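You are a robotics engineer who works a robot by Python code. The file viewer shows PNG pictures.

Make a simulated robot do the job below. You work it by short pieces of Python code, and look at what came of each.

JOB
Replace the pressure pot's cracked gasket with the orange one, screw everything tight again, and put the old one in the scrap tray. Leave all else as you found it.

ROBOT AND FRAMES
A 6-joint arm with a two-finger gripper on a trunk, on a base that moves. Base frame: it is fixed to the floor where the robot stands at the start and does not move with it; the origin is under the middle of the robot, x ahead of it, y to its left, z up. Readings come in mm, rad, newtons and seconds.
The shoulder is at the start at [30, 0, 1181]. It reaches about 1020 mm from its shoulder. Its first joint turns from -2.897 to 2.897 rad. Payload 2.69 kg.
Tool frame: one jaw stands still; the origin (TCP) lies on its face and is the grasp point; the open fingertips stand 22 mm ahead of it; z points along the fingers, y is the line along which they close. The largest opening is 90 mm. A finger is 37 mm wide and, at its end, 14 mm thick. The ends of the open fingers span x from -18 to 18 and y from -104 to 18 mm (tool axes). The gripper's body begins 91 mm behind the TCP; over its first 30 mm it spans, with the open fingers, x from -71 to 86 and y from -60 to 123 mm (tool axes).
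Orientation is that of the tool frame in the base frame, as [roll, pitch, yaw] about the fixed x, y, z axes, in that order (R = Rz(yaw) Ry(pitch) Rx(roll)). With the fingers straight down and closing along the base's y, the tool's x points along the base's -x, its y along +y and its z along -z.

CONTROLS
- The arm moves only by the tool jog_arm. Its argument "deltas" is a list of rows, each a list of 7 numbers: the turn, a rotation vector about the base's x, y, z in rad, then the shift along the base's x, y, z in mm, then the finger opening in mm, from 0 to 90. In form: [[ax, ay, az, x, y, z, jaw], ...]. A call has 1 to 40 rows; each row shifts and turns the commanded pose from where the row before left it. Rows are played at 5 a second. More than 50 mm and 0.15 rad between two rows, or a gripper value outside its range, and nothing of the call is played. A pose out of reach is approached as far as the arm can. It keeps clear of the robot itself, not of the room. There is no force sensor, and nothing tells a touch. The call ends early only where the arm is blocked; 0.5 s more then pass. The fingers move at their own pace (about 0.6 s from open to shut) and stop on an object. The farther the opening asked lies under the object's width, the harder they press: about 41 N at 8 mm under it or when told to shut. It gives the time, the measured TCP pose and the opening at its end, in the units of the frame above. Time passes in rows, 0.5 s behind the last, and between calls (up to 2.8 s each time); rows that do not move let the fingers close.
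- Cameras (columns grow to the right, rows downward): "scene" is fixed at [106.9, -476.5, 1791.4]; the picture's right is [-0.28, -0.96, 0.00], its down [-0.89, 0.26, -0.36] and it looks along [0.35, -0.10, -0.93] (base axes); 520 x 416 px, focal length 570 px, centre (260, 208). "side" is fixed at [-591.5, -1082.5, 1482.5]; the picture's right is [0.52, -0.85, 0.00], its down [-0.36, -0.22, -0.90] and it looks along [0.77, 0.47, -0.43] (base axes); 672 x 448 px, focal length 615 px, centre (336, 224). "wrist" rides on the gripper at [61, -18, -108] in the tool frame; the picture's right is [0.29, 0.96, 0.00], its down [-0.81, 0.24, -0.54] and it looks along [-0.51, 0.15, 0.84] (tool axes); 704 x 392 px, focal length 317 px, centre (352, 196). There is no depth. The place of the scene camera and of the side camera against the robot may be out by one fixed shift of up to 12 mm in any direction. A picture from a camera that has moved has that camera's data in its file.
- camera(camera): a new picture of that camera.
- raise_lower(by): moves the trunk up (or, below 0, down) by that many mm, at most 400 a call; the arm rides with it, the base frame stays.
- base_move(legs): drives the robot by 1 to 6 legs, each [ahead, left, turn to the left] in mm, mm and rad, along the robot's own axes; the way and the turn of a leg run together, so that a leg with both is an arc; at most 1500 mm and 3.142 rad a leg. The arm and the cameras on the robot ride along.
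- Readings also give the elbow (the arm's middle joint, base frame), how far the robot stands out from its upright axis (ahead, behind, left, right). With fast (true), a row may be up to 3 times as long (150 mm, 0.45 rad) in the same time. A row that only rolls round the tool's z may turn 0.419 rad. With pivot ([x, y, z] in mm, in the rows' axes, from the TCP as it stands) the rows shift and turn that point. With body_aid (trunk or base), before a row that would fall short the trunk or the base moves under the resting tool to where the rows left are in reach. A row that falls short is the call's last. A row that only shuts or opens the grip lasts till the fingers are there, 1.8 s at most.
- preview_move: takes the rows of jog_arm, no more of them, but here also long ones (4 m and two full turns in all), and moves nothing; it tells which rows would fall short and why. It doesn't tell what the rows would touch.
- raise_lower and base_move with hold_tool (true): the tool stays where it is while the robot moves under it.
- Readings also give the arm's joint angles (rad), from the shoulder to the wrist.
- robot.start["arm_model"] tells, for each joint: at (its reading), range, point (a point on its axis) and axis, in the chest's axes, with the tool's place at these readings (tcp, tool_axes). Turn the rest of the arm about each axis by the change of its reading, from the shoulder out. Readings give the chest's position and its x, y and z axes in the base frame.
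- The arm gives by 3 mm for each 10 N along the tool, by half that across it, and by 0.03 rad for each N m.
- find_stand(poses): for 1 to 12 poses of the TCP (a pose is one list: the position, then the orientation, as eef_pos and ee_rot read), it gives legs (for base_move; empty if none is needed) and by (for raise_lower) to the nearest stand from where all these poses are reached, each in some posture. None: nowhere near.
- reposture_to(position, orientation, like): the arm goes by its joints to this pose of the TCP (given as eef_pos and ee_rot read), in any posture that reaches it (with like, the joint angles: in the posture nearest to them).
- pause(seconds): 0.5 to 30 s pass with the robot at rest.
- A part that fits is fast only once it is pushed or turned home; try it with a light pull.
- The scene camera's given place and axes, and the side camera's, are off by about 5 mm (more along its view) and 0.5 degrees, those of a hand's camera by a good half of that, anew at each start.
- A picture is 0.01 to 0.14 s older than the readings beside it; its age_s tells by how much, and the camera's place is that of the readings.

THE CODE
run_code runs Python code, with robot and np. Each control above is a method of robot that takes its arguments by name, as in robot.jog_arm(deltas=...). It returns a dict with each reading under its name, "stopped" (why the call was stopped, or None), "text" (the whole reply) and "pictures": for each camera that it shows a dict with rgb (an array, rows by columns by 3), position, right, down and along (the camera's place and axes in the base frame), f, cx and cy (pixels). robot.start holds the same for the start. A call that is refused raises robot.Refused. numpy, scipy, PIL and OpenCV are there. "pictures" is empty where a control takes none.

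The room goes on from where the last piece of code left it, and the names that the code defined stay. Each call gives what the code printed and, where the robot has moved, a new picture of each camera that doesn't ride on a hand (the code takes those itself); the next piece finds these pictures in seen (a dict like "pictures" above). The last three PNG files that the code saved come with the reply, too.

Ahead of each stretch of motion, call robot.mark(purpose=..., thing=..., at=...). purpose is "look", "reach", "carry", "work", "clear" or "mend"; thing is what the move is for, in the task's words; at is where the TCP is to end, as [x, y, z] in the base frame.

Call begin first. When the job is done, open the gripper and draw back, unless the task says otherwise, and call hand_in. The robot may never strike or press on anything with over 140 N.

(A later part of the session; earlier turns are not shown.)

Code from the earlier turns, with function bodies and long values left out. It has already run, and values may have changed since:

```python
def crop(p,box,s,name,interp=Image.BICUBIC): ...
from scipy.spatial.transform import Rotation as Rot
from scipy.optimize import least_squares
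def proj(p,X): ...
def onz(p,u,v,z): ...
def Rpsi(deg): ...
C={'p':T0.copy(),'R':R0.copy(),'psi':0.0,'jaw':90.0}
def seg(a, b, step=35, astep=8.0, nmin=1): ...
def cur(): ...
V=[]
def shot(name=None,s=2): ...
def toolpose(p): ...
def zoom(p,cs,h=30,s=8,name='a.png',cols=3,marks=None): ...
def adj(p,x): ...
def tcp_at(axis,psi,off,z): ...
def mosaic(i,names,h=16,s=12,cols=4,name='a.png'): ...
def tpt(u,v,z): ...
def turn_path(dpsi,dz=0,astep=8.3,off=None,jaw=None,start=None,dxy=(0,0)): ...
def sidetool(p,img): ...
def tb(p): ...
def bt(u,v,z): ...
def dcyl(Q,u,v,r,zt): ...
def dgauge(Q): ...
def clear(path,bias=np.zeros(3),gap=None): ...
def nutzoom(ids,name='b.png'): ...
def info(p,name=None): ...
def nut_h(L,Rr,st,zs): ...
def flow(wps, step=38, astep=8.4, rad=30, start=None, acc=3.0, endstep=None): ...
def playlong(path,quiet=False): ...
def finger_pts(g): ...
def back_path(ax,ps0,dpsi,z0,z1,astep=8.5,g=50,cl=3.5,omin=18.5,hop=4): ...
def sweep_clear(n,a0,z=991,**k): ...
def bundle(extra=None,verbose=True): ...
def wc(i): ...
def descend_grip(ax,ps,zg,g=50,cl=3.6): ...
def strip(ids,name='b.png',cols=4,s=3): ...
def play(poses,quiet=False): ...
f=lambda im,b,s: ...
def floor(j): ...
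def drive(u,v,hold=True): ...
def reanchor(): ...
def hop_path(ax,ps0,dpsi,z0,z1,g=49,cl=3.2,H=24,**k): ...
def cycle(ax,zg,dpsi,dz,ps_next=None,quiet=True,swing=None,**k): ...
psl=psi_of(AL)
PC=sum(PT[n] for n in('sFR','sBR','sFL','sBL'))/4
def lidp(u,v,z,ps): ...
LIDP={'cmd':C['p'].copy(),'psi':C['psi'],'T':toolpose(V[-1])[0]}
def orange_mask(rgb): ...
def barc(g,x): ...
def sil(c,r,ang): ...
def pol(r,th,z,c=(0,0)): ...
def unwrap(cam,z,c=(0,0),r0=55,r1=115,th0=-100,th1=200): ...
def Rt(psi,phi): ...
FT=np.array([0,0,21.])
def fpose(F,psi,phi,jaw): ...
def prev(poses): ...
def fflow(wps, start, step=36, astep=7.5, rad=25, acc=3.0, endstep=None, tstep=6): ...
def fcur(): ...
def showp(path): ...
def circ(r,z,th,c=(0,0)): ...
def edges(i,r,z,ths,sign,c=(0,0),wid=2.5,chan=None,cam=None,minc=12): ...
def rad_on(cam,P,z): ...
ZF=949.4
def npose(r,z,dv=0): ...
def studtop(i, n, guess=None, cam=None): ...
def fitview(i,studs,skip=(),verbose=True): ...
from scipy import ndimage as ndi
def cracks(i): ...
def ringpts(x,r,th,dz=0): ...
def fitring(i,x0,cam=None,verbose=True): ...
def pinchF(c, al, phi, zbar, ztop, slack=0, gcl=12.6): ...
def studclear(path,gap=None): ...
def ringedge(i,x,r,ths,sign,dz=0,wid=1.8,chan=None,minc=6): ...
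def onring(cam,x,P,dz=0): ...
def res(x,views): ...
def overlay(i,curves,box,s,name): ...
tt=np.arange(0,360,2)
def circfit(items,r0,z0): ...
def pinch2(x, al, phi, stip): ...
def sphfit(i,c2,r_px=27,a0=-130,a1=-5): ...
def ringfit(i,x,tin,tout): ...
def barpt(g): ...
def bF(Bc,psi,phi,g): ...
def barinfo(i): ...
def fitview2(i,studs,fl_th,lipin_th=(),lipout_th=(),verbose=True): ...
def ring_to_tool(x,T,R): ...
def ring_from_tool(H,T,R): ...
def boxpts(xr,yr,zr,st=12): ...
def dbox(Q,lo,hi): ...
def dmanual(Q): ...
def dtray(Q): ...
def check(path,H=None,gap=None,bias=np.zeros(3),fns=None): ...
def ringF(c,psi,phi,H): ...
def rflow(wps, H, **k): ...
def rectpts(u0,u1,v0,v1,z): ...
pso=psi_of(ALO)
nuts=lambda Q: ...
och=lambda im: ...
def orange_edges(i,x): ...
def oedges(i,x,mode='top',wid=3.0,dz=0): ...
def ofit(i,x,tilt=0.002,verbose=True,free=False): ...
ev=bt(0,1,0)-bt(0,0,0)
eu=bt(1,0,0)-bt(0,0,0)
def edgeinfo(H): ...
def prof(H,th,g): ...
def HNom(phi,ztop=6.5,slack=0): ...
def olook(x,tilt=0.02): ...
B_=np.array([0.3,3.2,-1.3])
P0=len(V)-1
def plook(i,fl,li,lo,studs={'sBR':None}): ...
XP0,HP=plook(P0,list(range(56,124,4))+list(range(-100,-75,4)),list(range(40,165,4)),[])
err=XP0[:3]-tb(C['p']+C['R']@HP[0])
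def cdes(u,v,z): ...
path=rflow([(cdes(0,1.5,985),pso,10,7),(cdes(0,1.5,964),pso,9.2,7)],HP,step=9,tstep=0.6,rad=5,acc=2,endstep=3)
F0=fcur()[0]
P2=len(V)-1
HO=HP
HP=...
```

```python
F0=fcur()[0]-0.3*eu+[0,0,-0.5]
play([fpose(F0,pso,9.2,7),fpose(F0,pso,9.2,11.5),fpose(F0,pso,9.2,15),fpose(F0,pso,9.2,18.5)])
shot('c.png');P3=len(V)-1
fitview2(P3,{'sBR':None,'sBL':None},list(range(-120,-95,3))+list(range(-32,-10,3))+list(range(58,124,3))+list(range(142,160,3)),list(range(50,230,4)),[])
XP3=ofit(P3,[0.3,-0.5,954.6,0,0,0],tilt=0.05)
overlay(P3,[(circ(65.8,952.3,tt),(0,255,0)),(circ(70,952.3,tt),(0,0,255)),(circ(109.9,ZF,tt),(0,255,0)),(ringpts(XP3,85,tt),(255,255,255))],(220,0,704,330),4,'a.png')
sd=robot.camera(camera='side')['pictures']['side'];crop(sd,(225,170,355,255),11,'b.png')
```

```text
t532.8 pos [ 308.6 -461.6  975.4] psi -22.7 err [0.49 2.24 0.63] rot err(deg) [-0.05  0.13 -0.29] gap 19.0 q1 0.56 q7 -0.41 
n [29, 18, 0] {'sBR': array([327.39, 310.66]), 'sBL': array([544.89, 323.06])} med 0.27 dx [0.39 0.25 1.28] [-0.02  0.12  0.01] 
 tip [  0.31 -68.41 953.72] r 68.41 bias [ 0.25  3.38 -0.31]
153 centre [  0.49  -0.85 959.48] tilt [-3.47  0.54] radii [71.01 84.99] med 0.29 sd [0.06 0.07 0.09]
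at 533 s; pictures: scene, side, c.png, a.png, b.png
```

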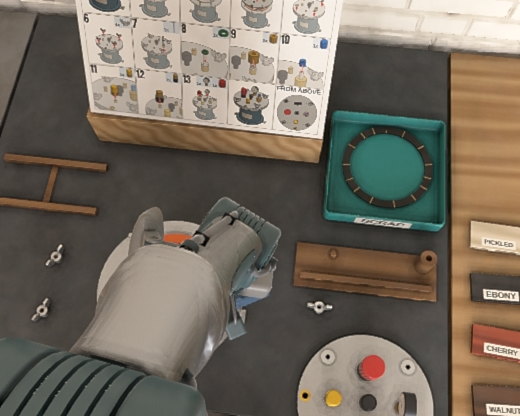

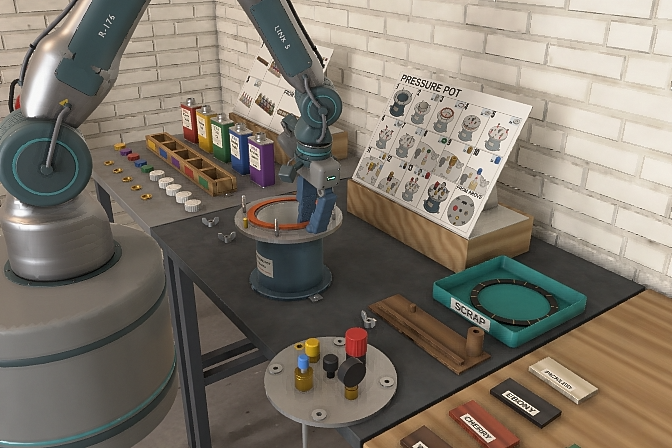

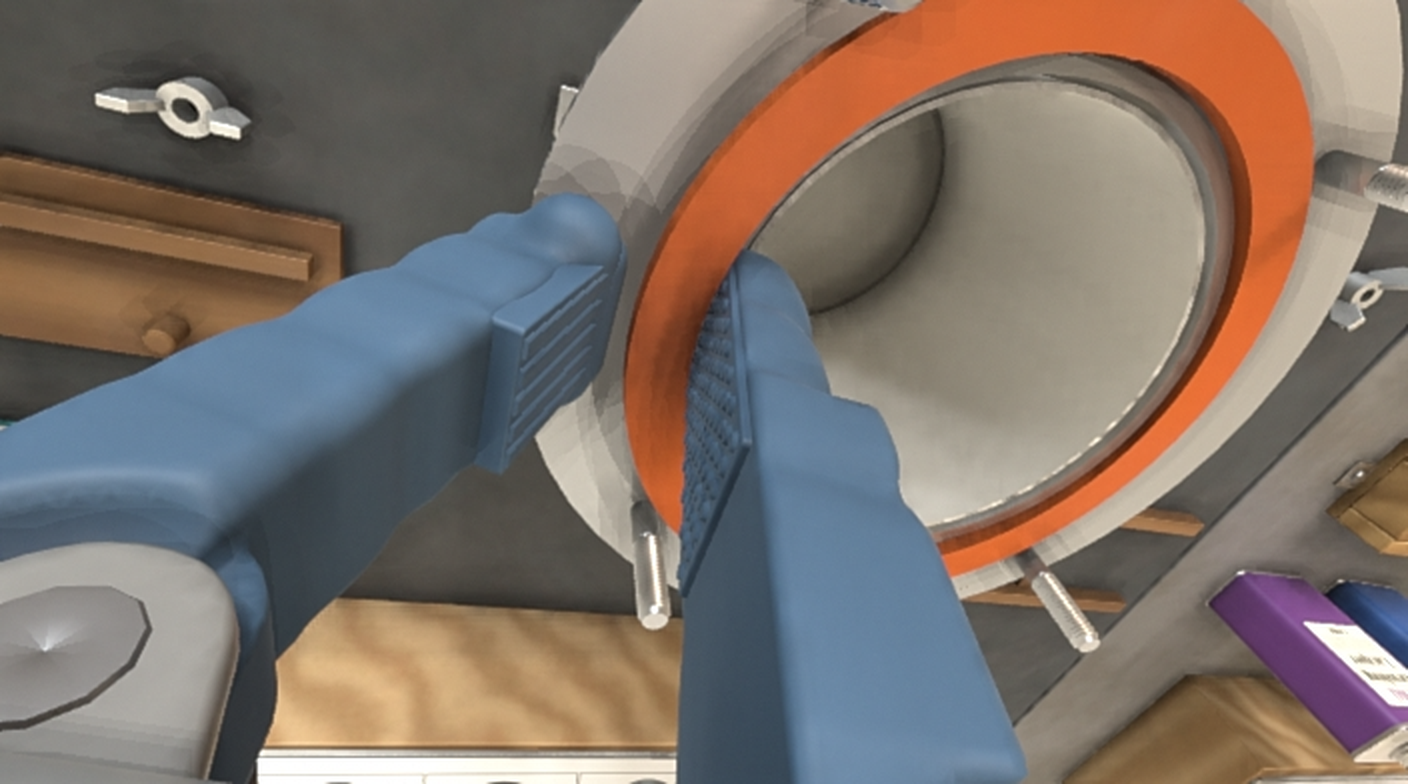

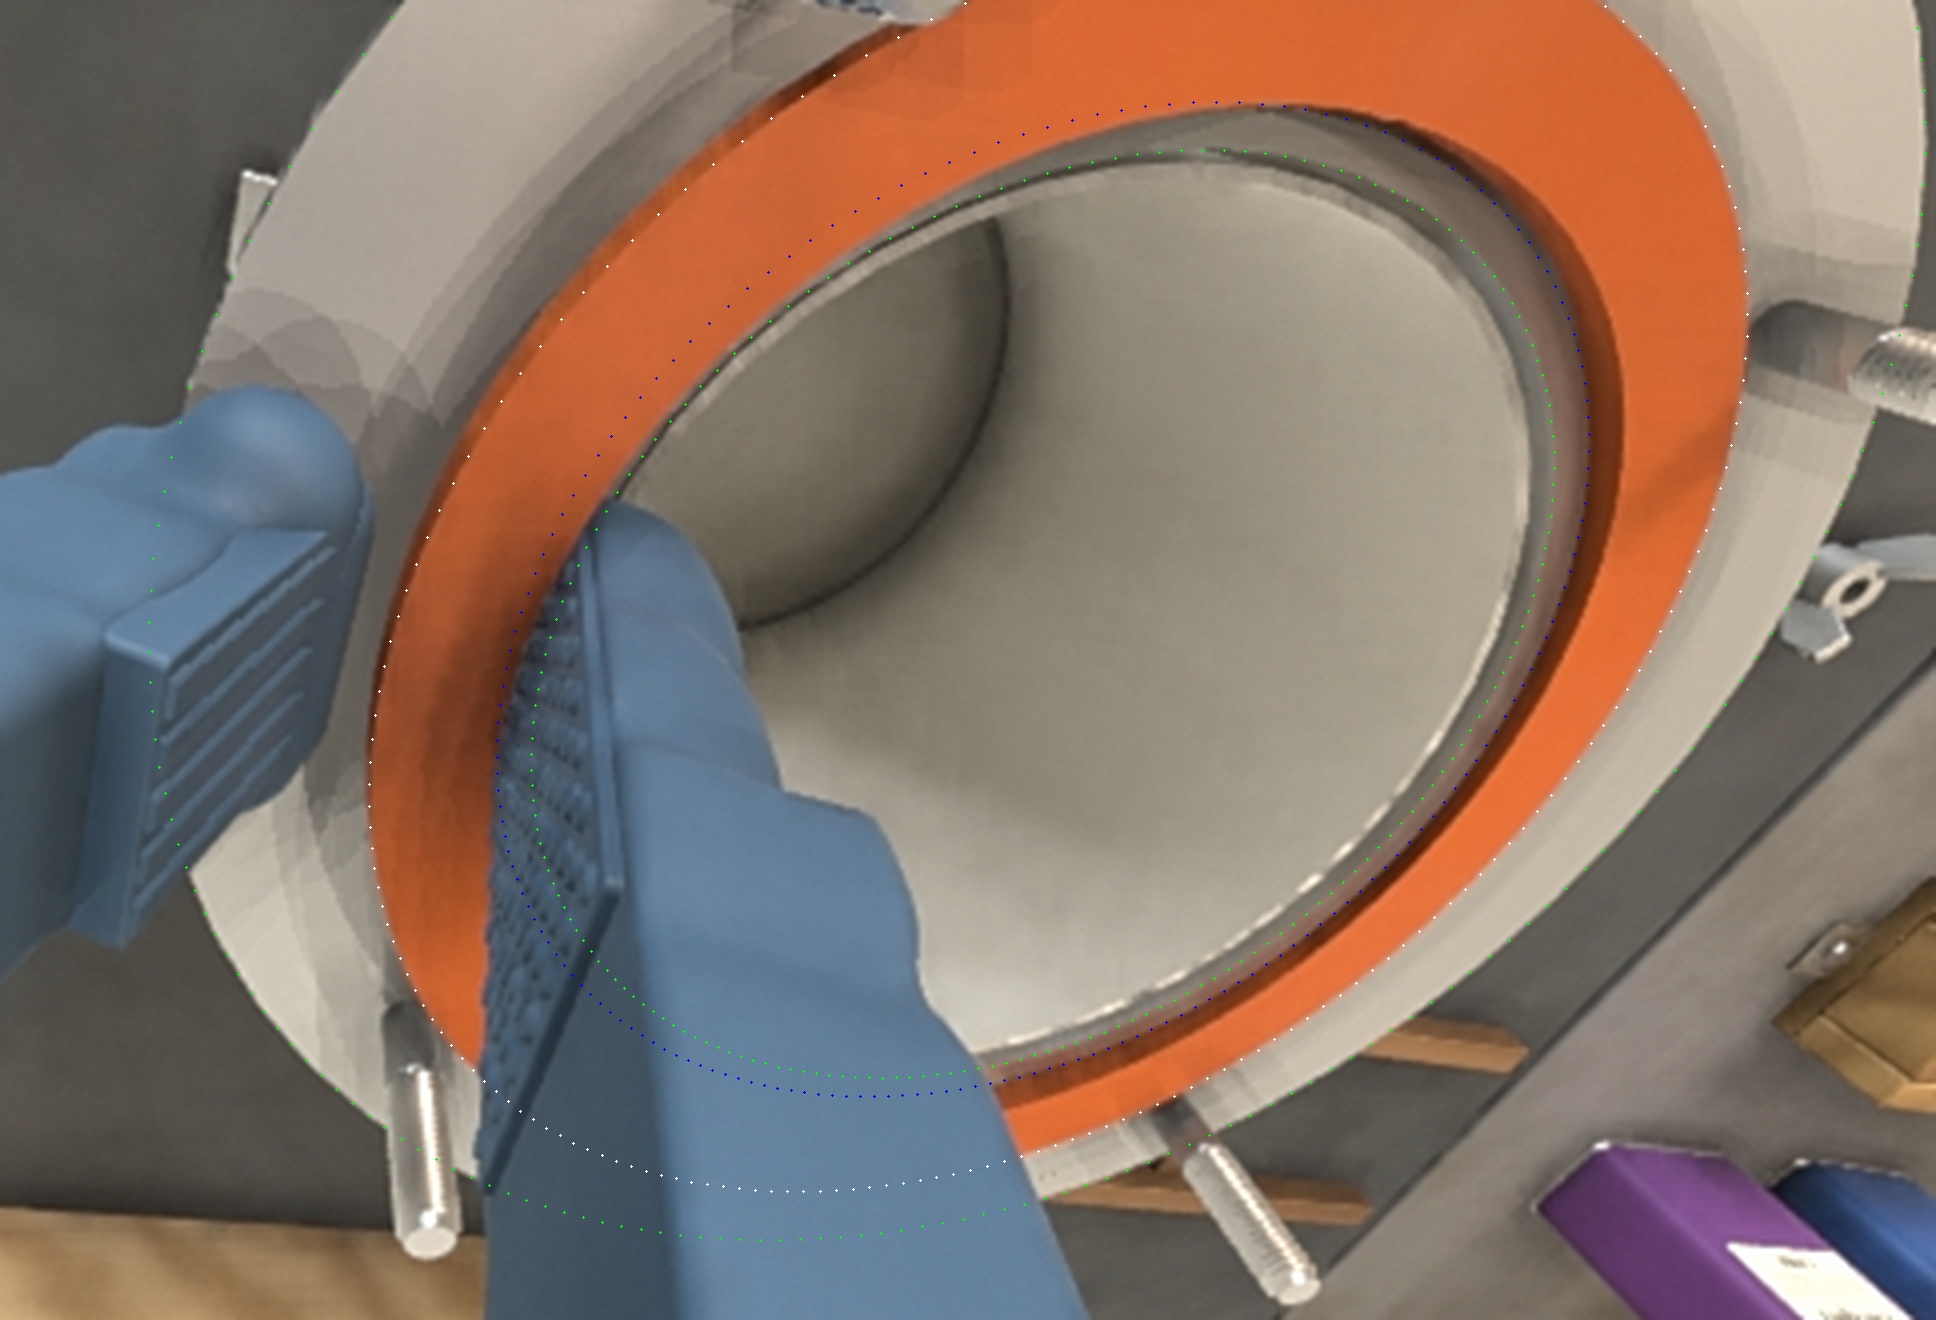

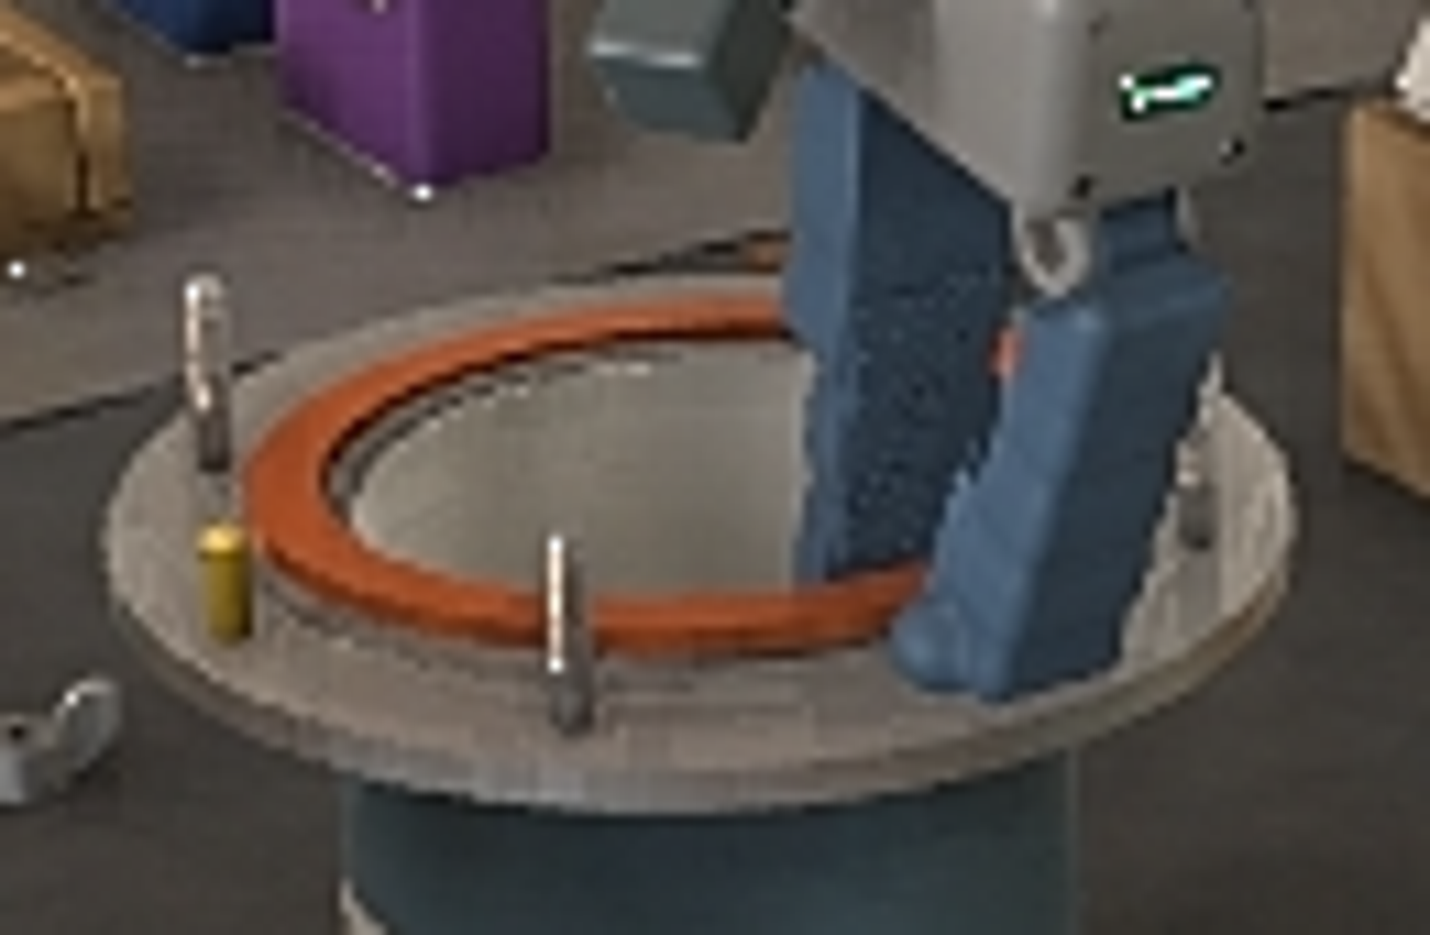

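```python
robot.mark(purpose='clear',thing='orange gasket',at=[float(x) for x in C['p']+[0,0,60]])
F0=fcur()[0]
play([fpose(F0+a*ev+[0,0,c],pso,9.2,18.5) for a,c in((0.6,0),(1.3,0.1),(2.1,0.3),(3.0,0.8))])
shot('c.png');P4=len(V)-1
fitview2(P4,{'sBR':None,'sBL':None},list(range(-120,-95,3))+list(range(-32,-10,3))+list(range(58,124,3))+list(range(142,160,3)),list(range(50,250,4)),[])
XP4=ofit(P4,[0.3,-0.5,954.6,0,0,0],tilt=0.05)
overlay(P4,[(circ(65.8,952.3,tt),(0,255,0)),(circ(70,952.3,tt),(0,0,255)),(circ(109.9,ZF,tt),(0,255,0)),(ringpts(XP4,85,tt),(255,255,255))],(220,0,704,330),4,'a.png')
sd=robot.camera(camera='side')['pictures']['side'];crop(sd,(225,170,355,255),11,'b.png')
```

```text
t533.8 pos [ 310.4 -459.9  976.1] psi -22.7 err [1.09 1.14 0.53] rot err(deg) [-0.05  0.13 -0.29] gap 19.0 q1 0.55 q7 -0.40 
n [34, 45, 0] {'sBR': array([322.85, 308.32]), 'sBL': array([541.9 , 321.45])} med 0.34 dx [ 0.35 -0.63  0.25] [-0.09  0.11 -0.03] 
 tip [  0.82 -66.02 954.42] r 66.02 bias [ 0.44  2.59 -0.42]
152 centre [  0.27  -1.11 954.06] tilt [0.06 0.  ] radii [70.94 85.06] med 0.29 sd [0.06 0.07 0.1 ]
at 534 s; pictures: scene, side, c.png, a.png, b.png
```

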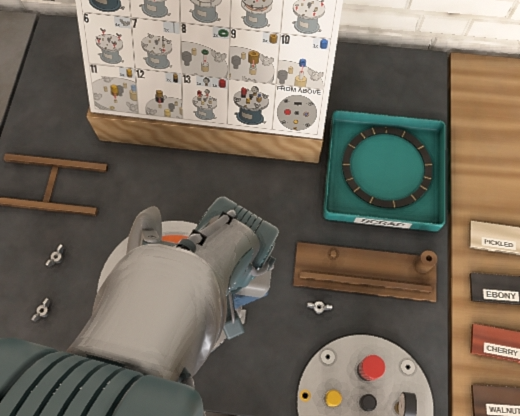

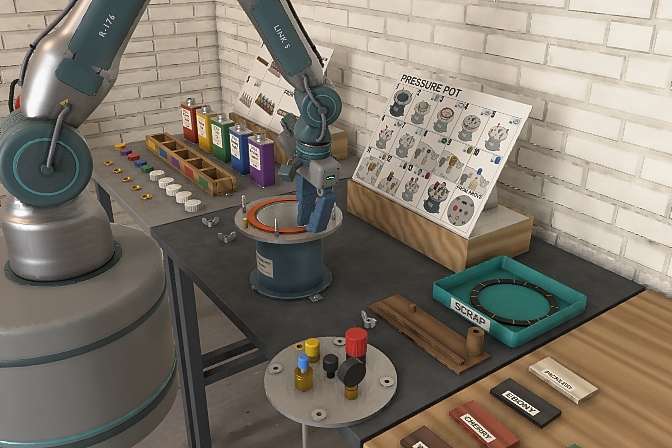

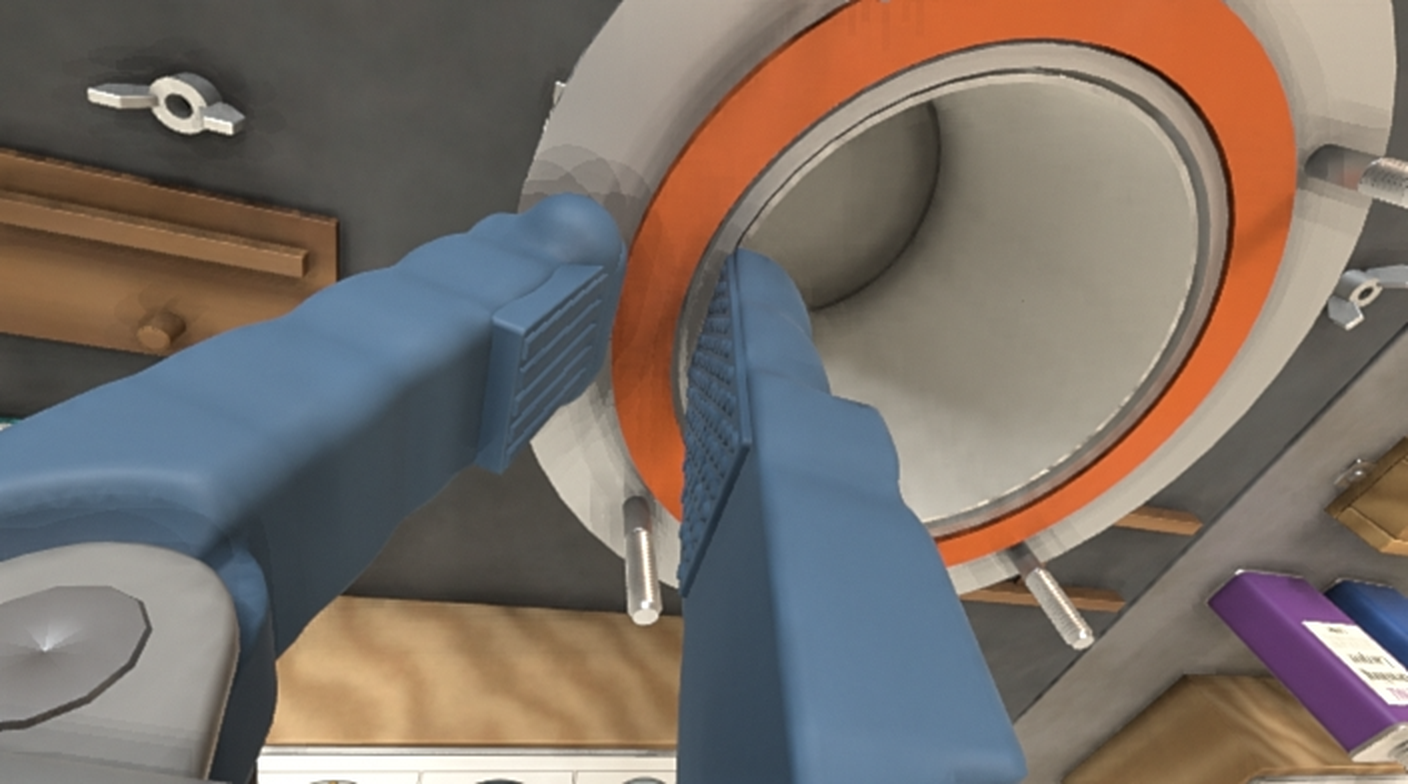

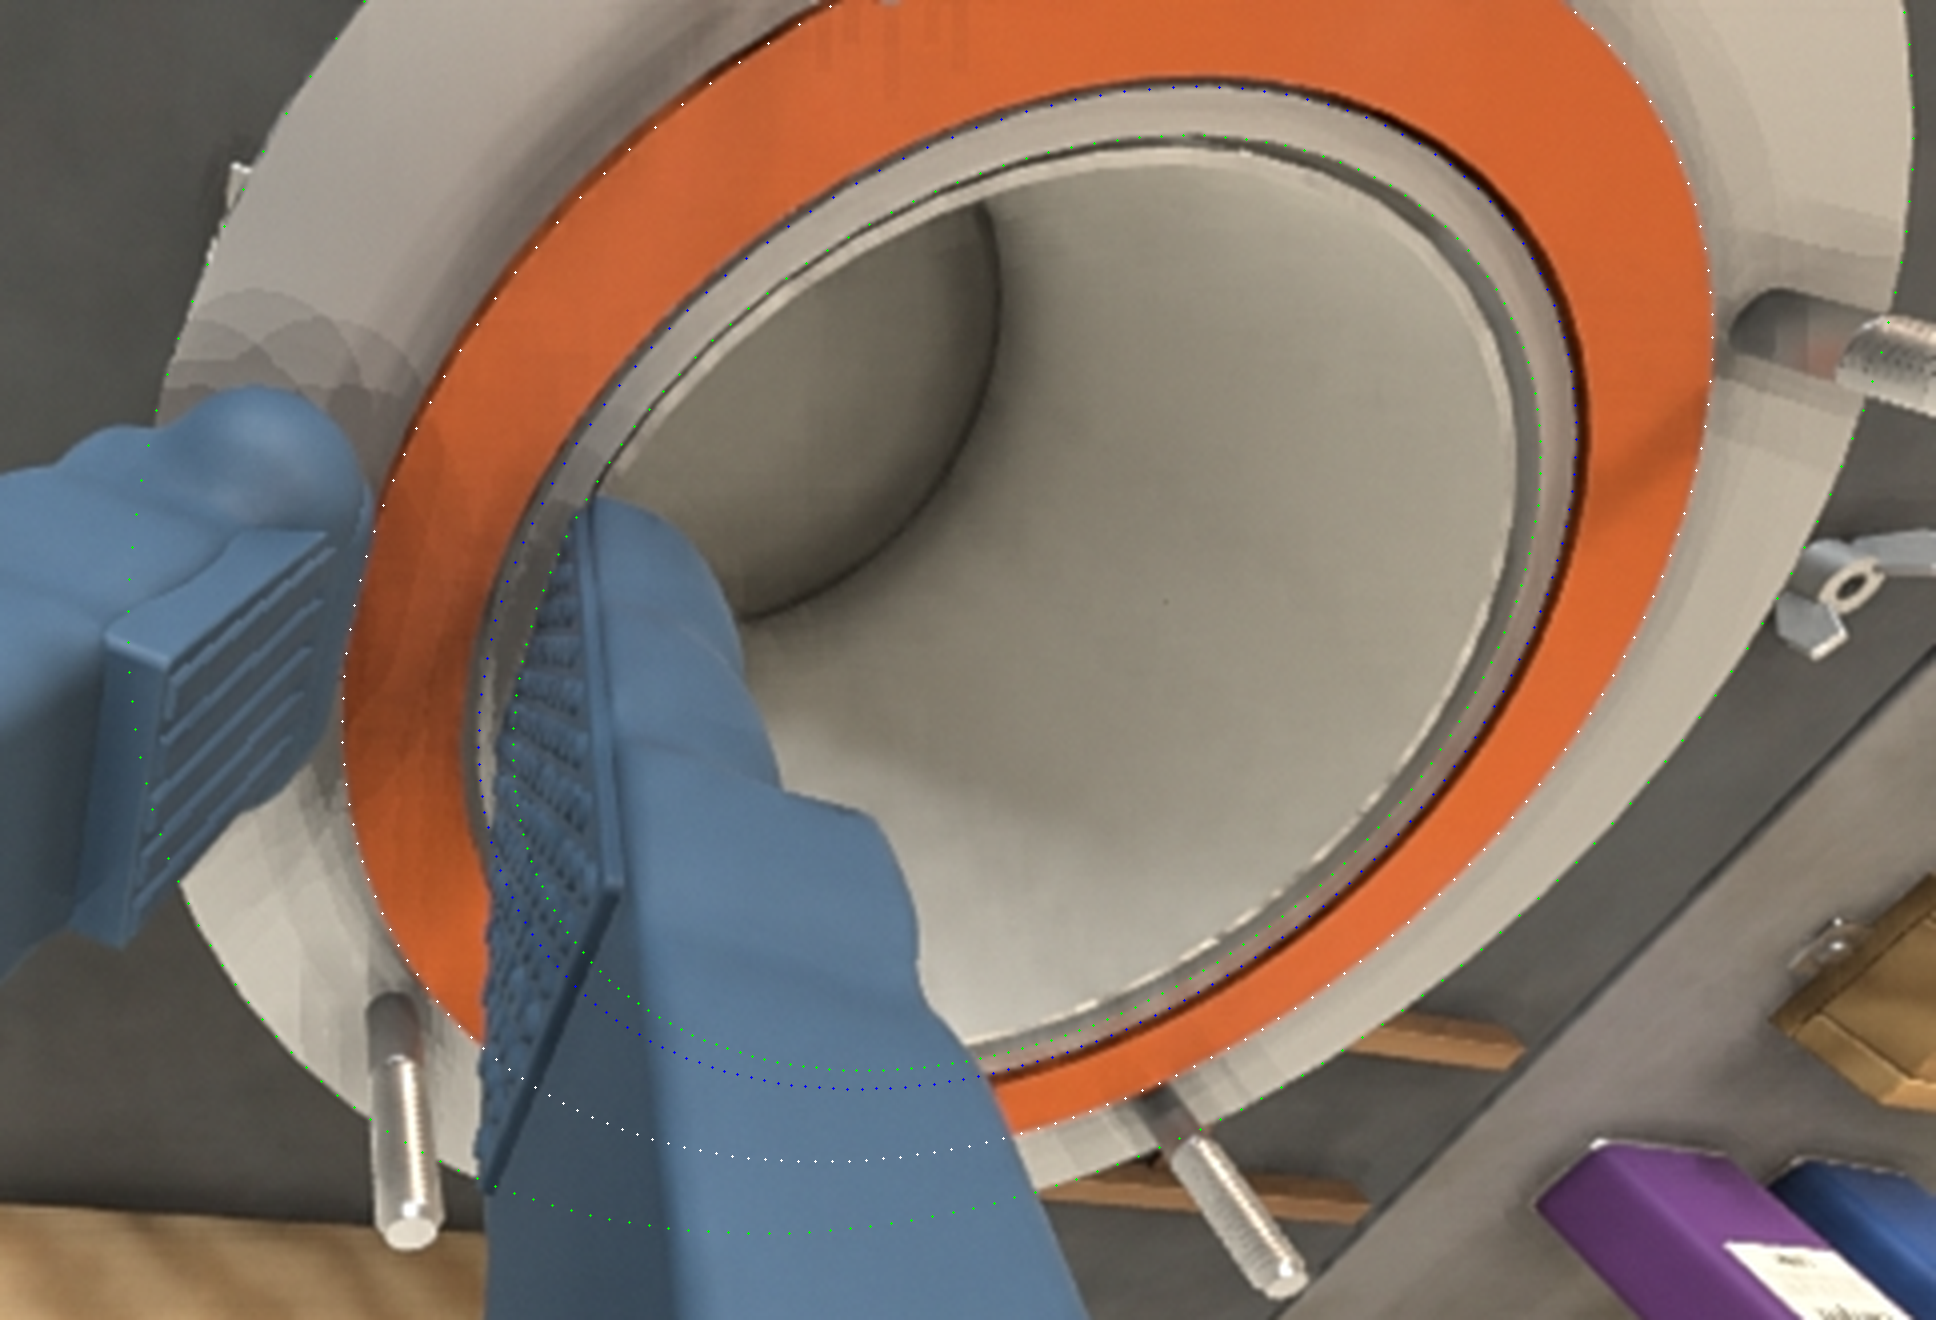

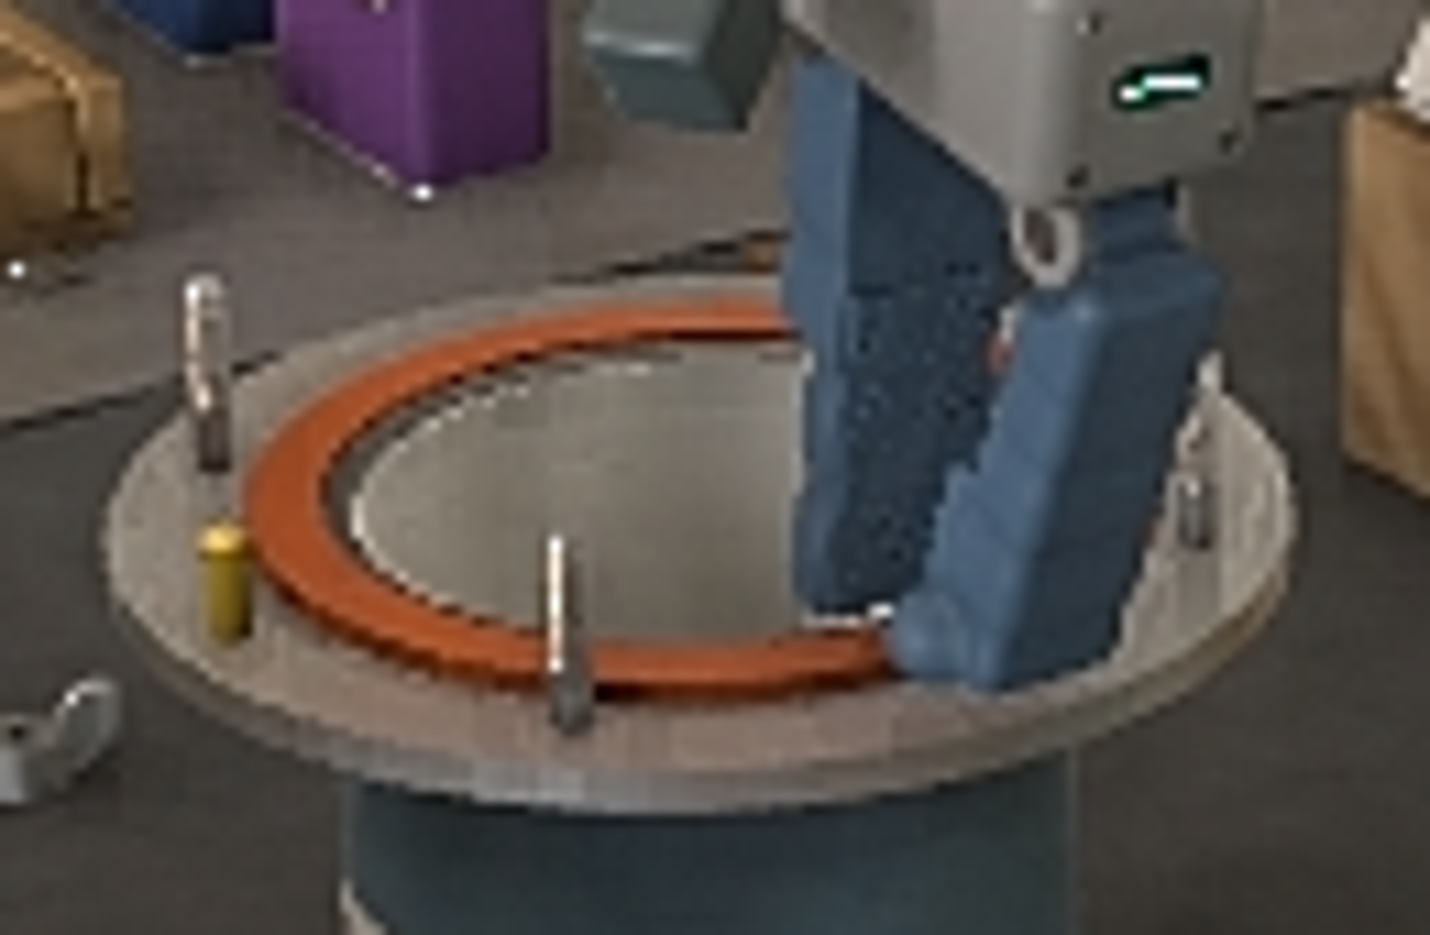

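```python
ps2=LIDP['psi'];PO=LIDP['open'].copy()
robot.mark(purpose='reach',thing='lid',at=[float(x) for x in PO])
st=fcur();Fh=PO+[0,0,72]+Rpsi(ps2)@FT
path=fflow([(st[0]+[0,0,52],pso,7,18.5),(bt(-75,-235,985),ps2+6,0,18.5),(Fh+[0,0,35],ps2,0,18.5),(Fh,ps2,0,18.5)],st,step=34,rad=[18,40,18],acc=3,endstep=4)
path=[(q[0],q[1],18.5 if k<5 else 33,q[3]) for k,q in enumerate(path)]
showp(path);print(studclear(path))
play(path)
shot('c.png');L0=len(V)-1;info(V[-1])
# lid features from the picture taken when it was put down
zl=LIDP['T'][2]-996.5
ref={'knob':((314.7,170.0),1000+zl),'wBR':((102,48.5),965+zl),'wBL':((267.7,270.3),965+zl),'wFL':((490.3,205),965+zl),'pinh':((543,52.3),963.5+zl)}
LP={n:onz(wc(95),*p,z) for n,(p,z) in ref.items()};print({n:tb(p) for n,p in LP.items()})
zoom(V[95],[p for p,z in ref.values()],h=24,s=8,cols=5,name='a.png',marks=[p for p,z in ref.values()])
cs=[proj(wc(L0),p) for p in LP.values()];print(cs);zoom(V[L0],cs,h=24,s=8,cols=5,name='b.png',marks=cs)
```

```text
[  1.41 -68.57 965.28] -22.7 8.7 18.5
[  1.41 -68.57 986.16] -22.7 7.9 18.5
[  -6.21  -85.18 1004.66] -26.0 6.3 18.5
[ -19.19 -113.45 1000.95] -31.6 5.1 18.5
[ -32.17 -141.72  997.24] -37.2 3.9 18.5
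[ -45.15 -169.98  993.53] -42.8 2.7 33
[ -58.13 -198.25  989.82] -48.4 1.5 33
[ -70.85 -226.06  983.26] -53.4 0.6 33
[ -82.69 -252.17  970.79] -56.9 0.1 33
[ -93.4  -275.99  953.53] -59.0 0.0 33
[-103.88 -299.32  935.45] -60.9 0.0 33
[-108.63 -309.91  915.64] -61.7 0.0 33
[-108.82 -310.34  900.  ] -61.7 0.0 33
[-108.82 -310.34  892.17] -61.7 0.0 33
43.30911589686
t537.0 pos [ 114.9 -635.   910.2] psi -61.7 err [-0.61  3.34 -2.97] rot err(deg) [-0.06  0.23 -0.06] gap 32.8 q1 1.07 q7 0.02 
   settled [ 114.77 -633.17  909.2 ] err [-0.74  5.17 -3.97] yaw err 0.08 
{'knob': array([-120.82, -319.61,  844.28]), 'wBR': array([-187.2 , -386.68,  809.28]), 'wBL': array([ -54.25, -387.58,  809.28]), 'wFL': array([ -52.71, -254.45,  809.28]), 'pinh': array([-119.  , -222.45,  807.78])}
[array([324.65, 116.54]), array([179.27,  37.42]), array([285.56, 209.33]), array([450.78, 153.75]), array([478.47,  39.89])]
at 537 s; pictures: scene, side, c.png, a.png, b.png
```

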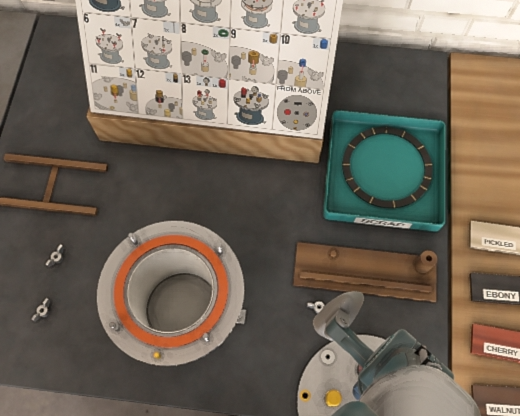

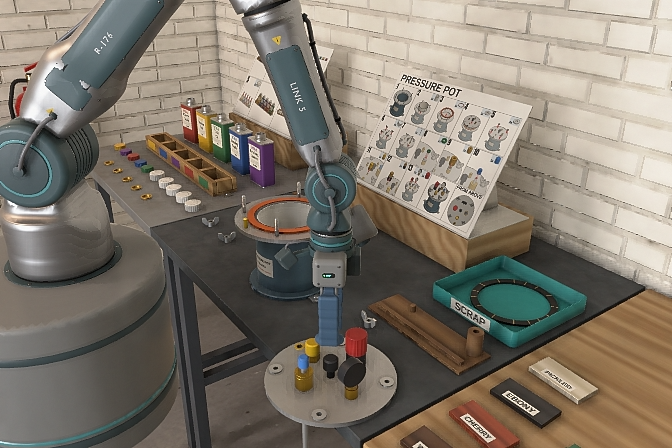

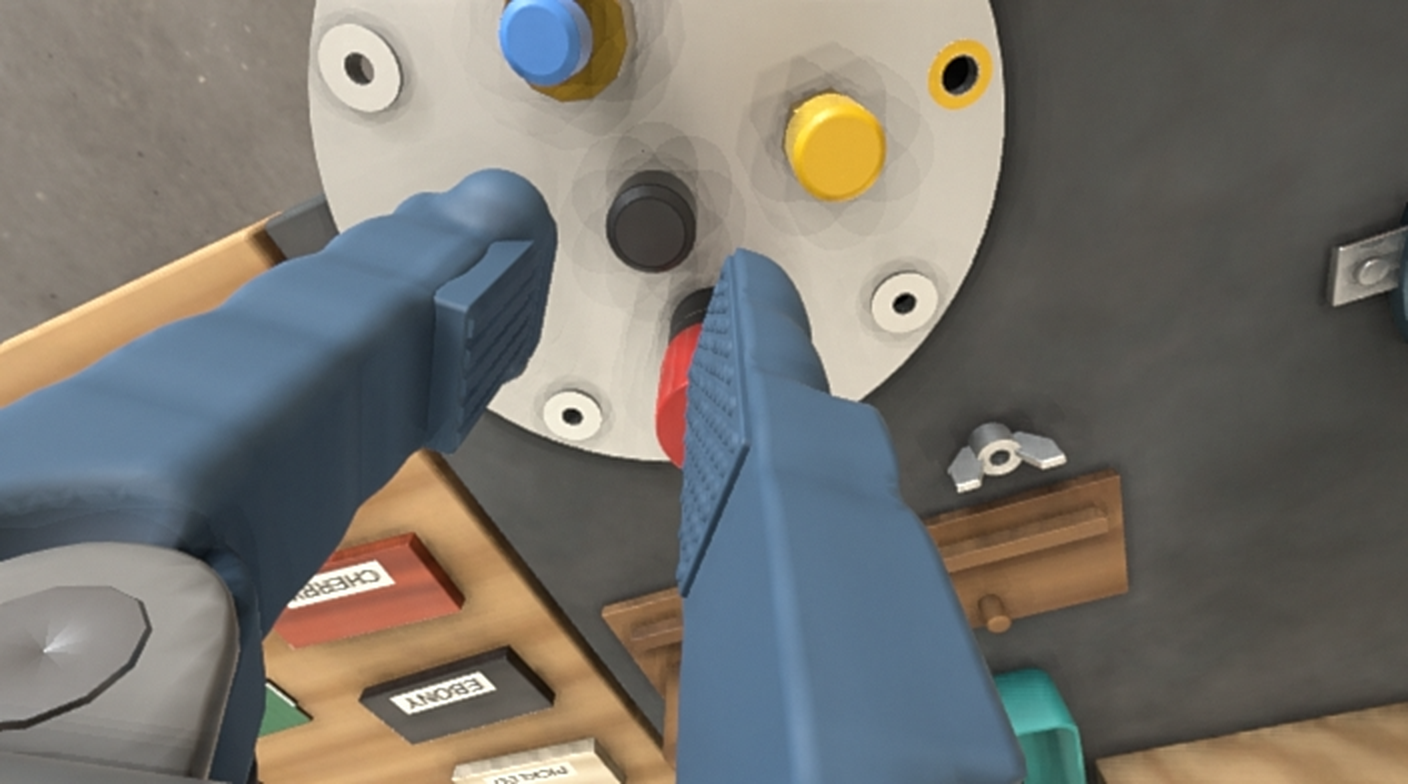

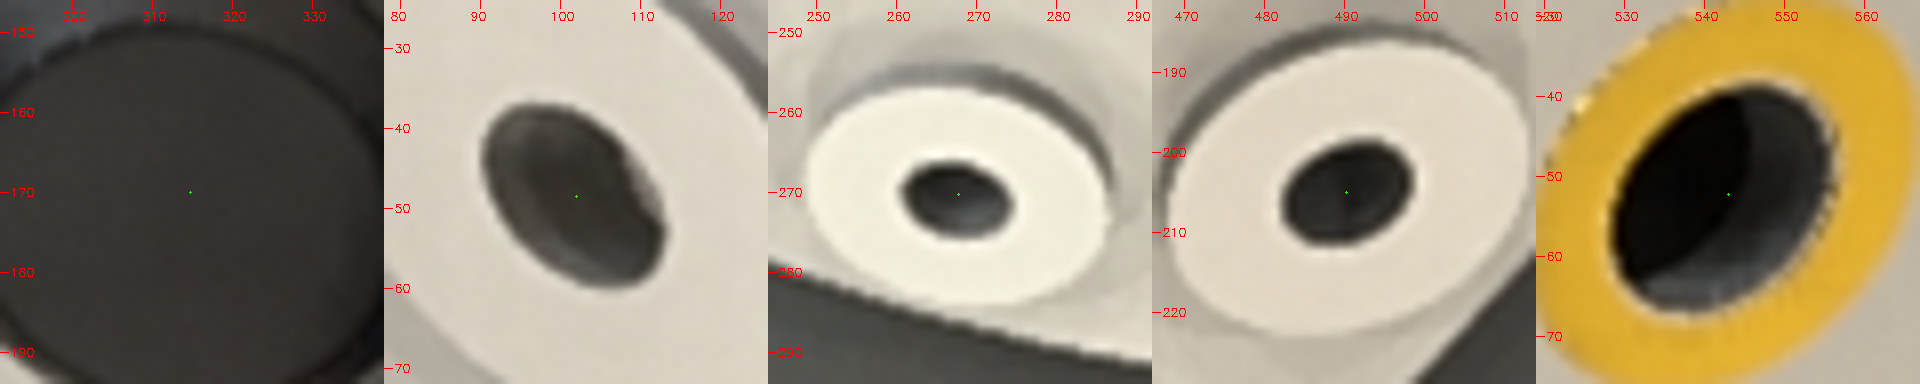

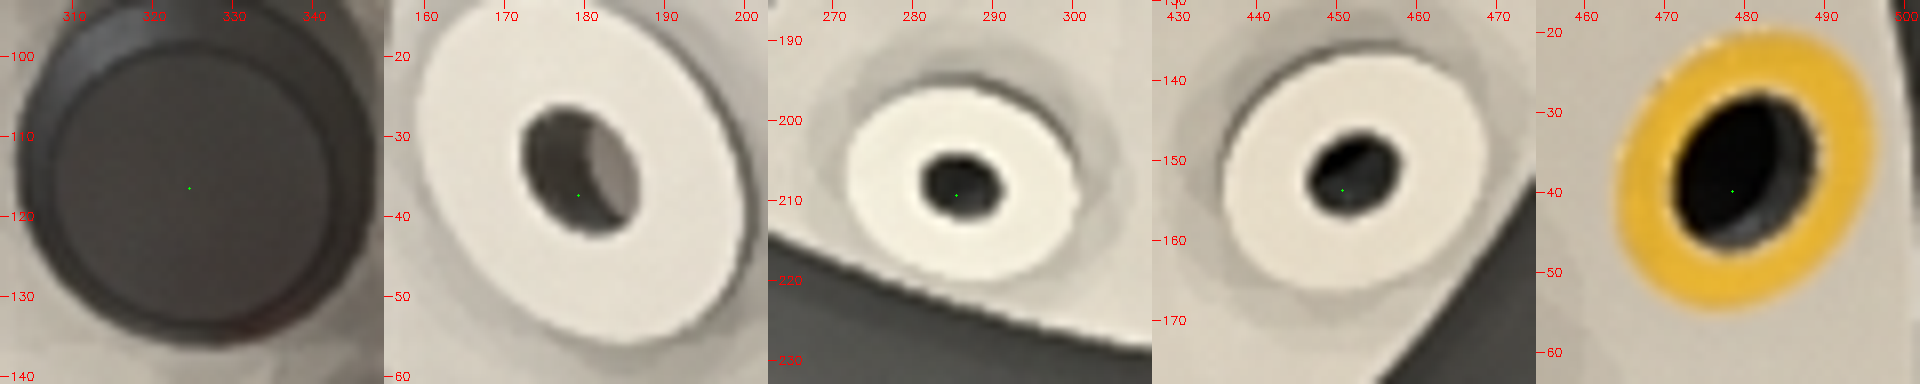

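```python
ref={'knob':((314.7,170.0),1000+zl),'wBR':((101.7,48.4),965+zl),'wBL':((267.6,271),965+zl),'wFL':((490.4,205.2),965+zl),'pinh':((542.3,52.7),963.5+zl)}
LP={n:onz(wc(95),*p,z) for n,(p,z) in ref.items()}
def blob(i,c,r=16,thr=None):
    g=V[i]['rgb'].astype(float).mean(2);u,v=int(round(c[0])),int(round(c[1]));y0,x0=max(v-r,0),max(u-r,0);w=g[y0:v+r,x0:u+r]
    t=thr or 0.78*np.percentile(w,85);lab,n=ndi.label(w<t);k=lab[min(v-y0,w.shape[0]-1),u-x0]
    ys,xs=np.nonzero(ndi.binary_fill_holes(lab==k));return np.array([xs.mean()+x0+.5,ys.mean()+y0+.5])
def lidpose(i,obs):
    cam0=wc(i)
    s=least_squares(lambda x:np.concatenate([(proj(adj(cam0,x),LP[n])-p)/0.4 for n,p in obs.items()]+[x/np.r_[[1.5]*3,[0.003]*3]]),np.zeros(6),loss='soft_l1');dx=s.x
    T,R=toolpose(V[i]);Rr=Rot.from_rotvec(dx[3:]).as_matrix();Tt=cam0['position']+dx[:3]+Rr@(T-cam0['position']);R_=Rr@R
    T5,R5=toolpose(V[95]);print('rms %.2f'%np.sqrt((s.fun**2).mean()),'offset from let-go pose',Tt-T5,'in tool',R5.T@(Tt-T5),'rot',np.degrees(Rot.from_matrix(R_@R5.T).as_rotvec()),'bias',Tt-C['p']);return Tt-T5
d=lidpose(L0,{'knob':(324.9,115.8),'wBR':(179.5,34.4),'wBL':(286.2,208.1),'wFL':(452.3,151.7),'pinh':(480,37.6)})
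T5,R5=toolpose(V[95]);print(T5-PO,R5.T@(LP['knob']-T5))
# clearance of the fingers to the fittings as a function of sideways offset (lid as on the pot)
def lidclear(off,z,gap):
    return clear([(tcp_at(PC,psl,15.6,z)+Rpsi(psl)@np.r_[off,0],psl,gap)],gap=gap)
for off in((0,0),(2,0),(-2,0),(0,2),(0,-2)): print(off,lidclear(off,997,33))
```

```text
rms 1.15 offset from let-go pose [-0.19  2.3  69.74] in tool [  1.85   0.66 -69.75] rot [-0.01 -0.18 -0.  ] bias [-0.21  4.22 -4.12]
[-0.01  1.92 -1.86] [  1.79 -15.67  -4.92]
(0, 0) {'gland': 3.4, 'blue': 10.4, 'red': 7.6, 'yel': 10.5, 'gauge': 3.1, 'knob': 3.6}
(2, 0) {'gland': 1.5, 'blue': 8.5, 'red': 9.6, 'yel': 8.9, 'gauge': 4.4, 'knob': 3.6}
(-2, 0) {'gland': 5.4, 'blue': 12.4, 'red': 5.7, 'yel': 12.1, 'gauge': 1.6, 'knob': 3.6}
(0, 2) {'gland': 4.0, 'blue': 11.0, 'red': 7.5, 'yel': 9.3, 'gauge': 4.4, 'knob': 5.0}
(0, -2) {'gland': 3.1, 'blue': 10.1, 'red': 8.0, 'yel': 11.7, 'gauge': 1.5, 'knob': 1.6}
at 537 s; pictures: none, as the robot has not moved
```

```python
path=seg(cur(),(PO+[0,0,30],ps2,33),step=15)
play(path);shot();L1=len(V)-1
obs={n:blob(L1,proj(wc(L1),LP[n])) for n in('wBL','wFL')};print(obs)
cs=[proj(wc(L1),p) for p in LP.values()];zoom(V[L1],cs,h=24,s=8,cols=5,name='b.png',marks=list(obs.values()))
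d=lidpose(L1,obs);e=(R5.T@d)[:2]+[-1.8,0];print('from centred',e,lidclear(e,997,33))
if abs(e[0])<2.3 and -1.5<e[1]<3:
    play(seg(cur(),(PO+[0,0,1.0],ps2,33),step=10));shot('c.png');L2=len(V)-1
    obs={n:blob(L2,proj(wc(L2),LP[n])) for n in('wBL','wFL')};d=lidpose(L2,obs)
```

```text
t538.0 pos [ 115.2 -636.4  870.4] psi -61.7 err [-0.31  1.94 -0.77] rot err(deg) [-0.06  0.23 -0.06] gap 32.8 q1 1.08 q7 0.02 
{'wBL': array([277.28, 241.22]), 'wFL': array([471.4 , 179.51])}
rms 0.33 offset from let-go pose [-0.85  1.14 29.9 ] in tool [  1.29  -0.31 -29.9 ] rot [ 0.21 -0.06 -0.03] bias [-0.86  3.06 -1.96]
from centred [-0.51 -0.31] {'gland': 3.9, 'blue': 10.9, 'red': 7.2, 'yel': 11.1, 'gauge': 2.5, 'knob': 3.3}
t539.0 pos [ 116.  -637.8  843.1] psi -61.7 err [0.49 0.54 0.93] rot err(deg) [-0.06  0.23 -0.06] gap 32.8 q1 1.08 q7 0.02 
rms 0.33 offset from let-go pose [-0.48 -0.59  1.19] in tool [-0.3  -0.7  -1.19] rot [ 0.16 -0.1  -0.06] bias [-0.49  1.33 -1.67]
at 539 s; pictures: scene, side, b.png, c.png
```

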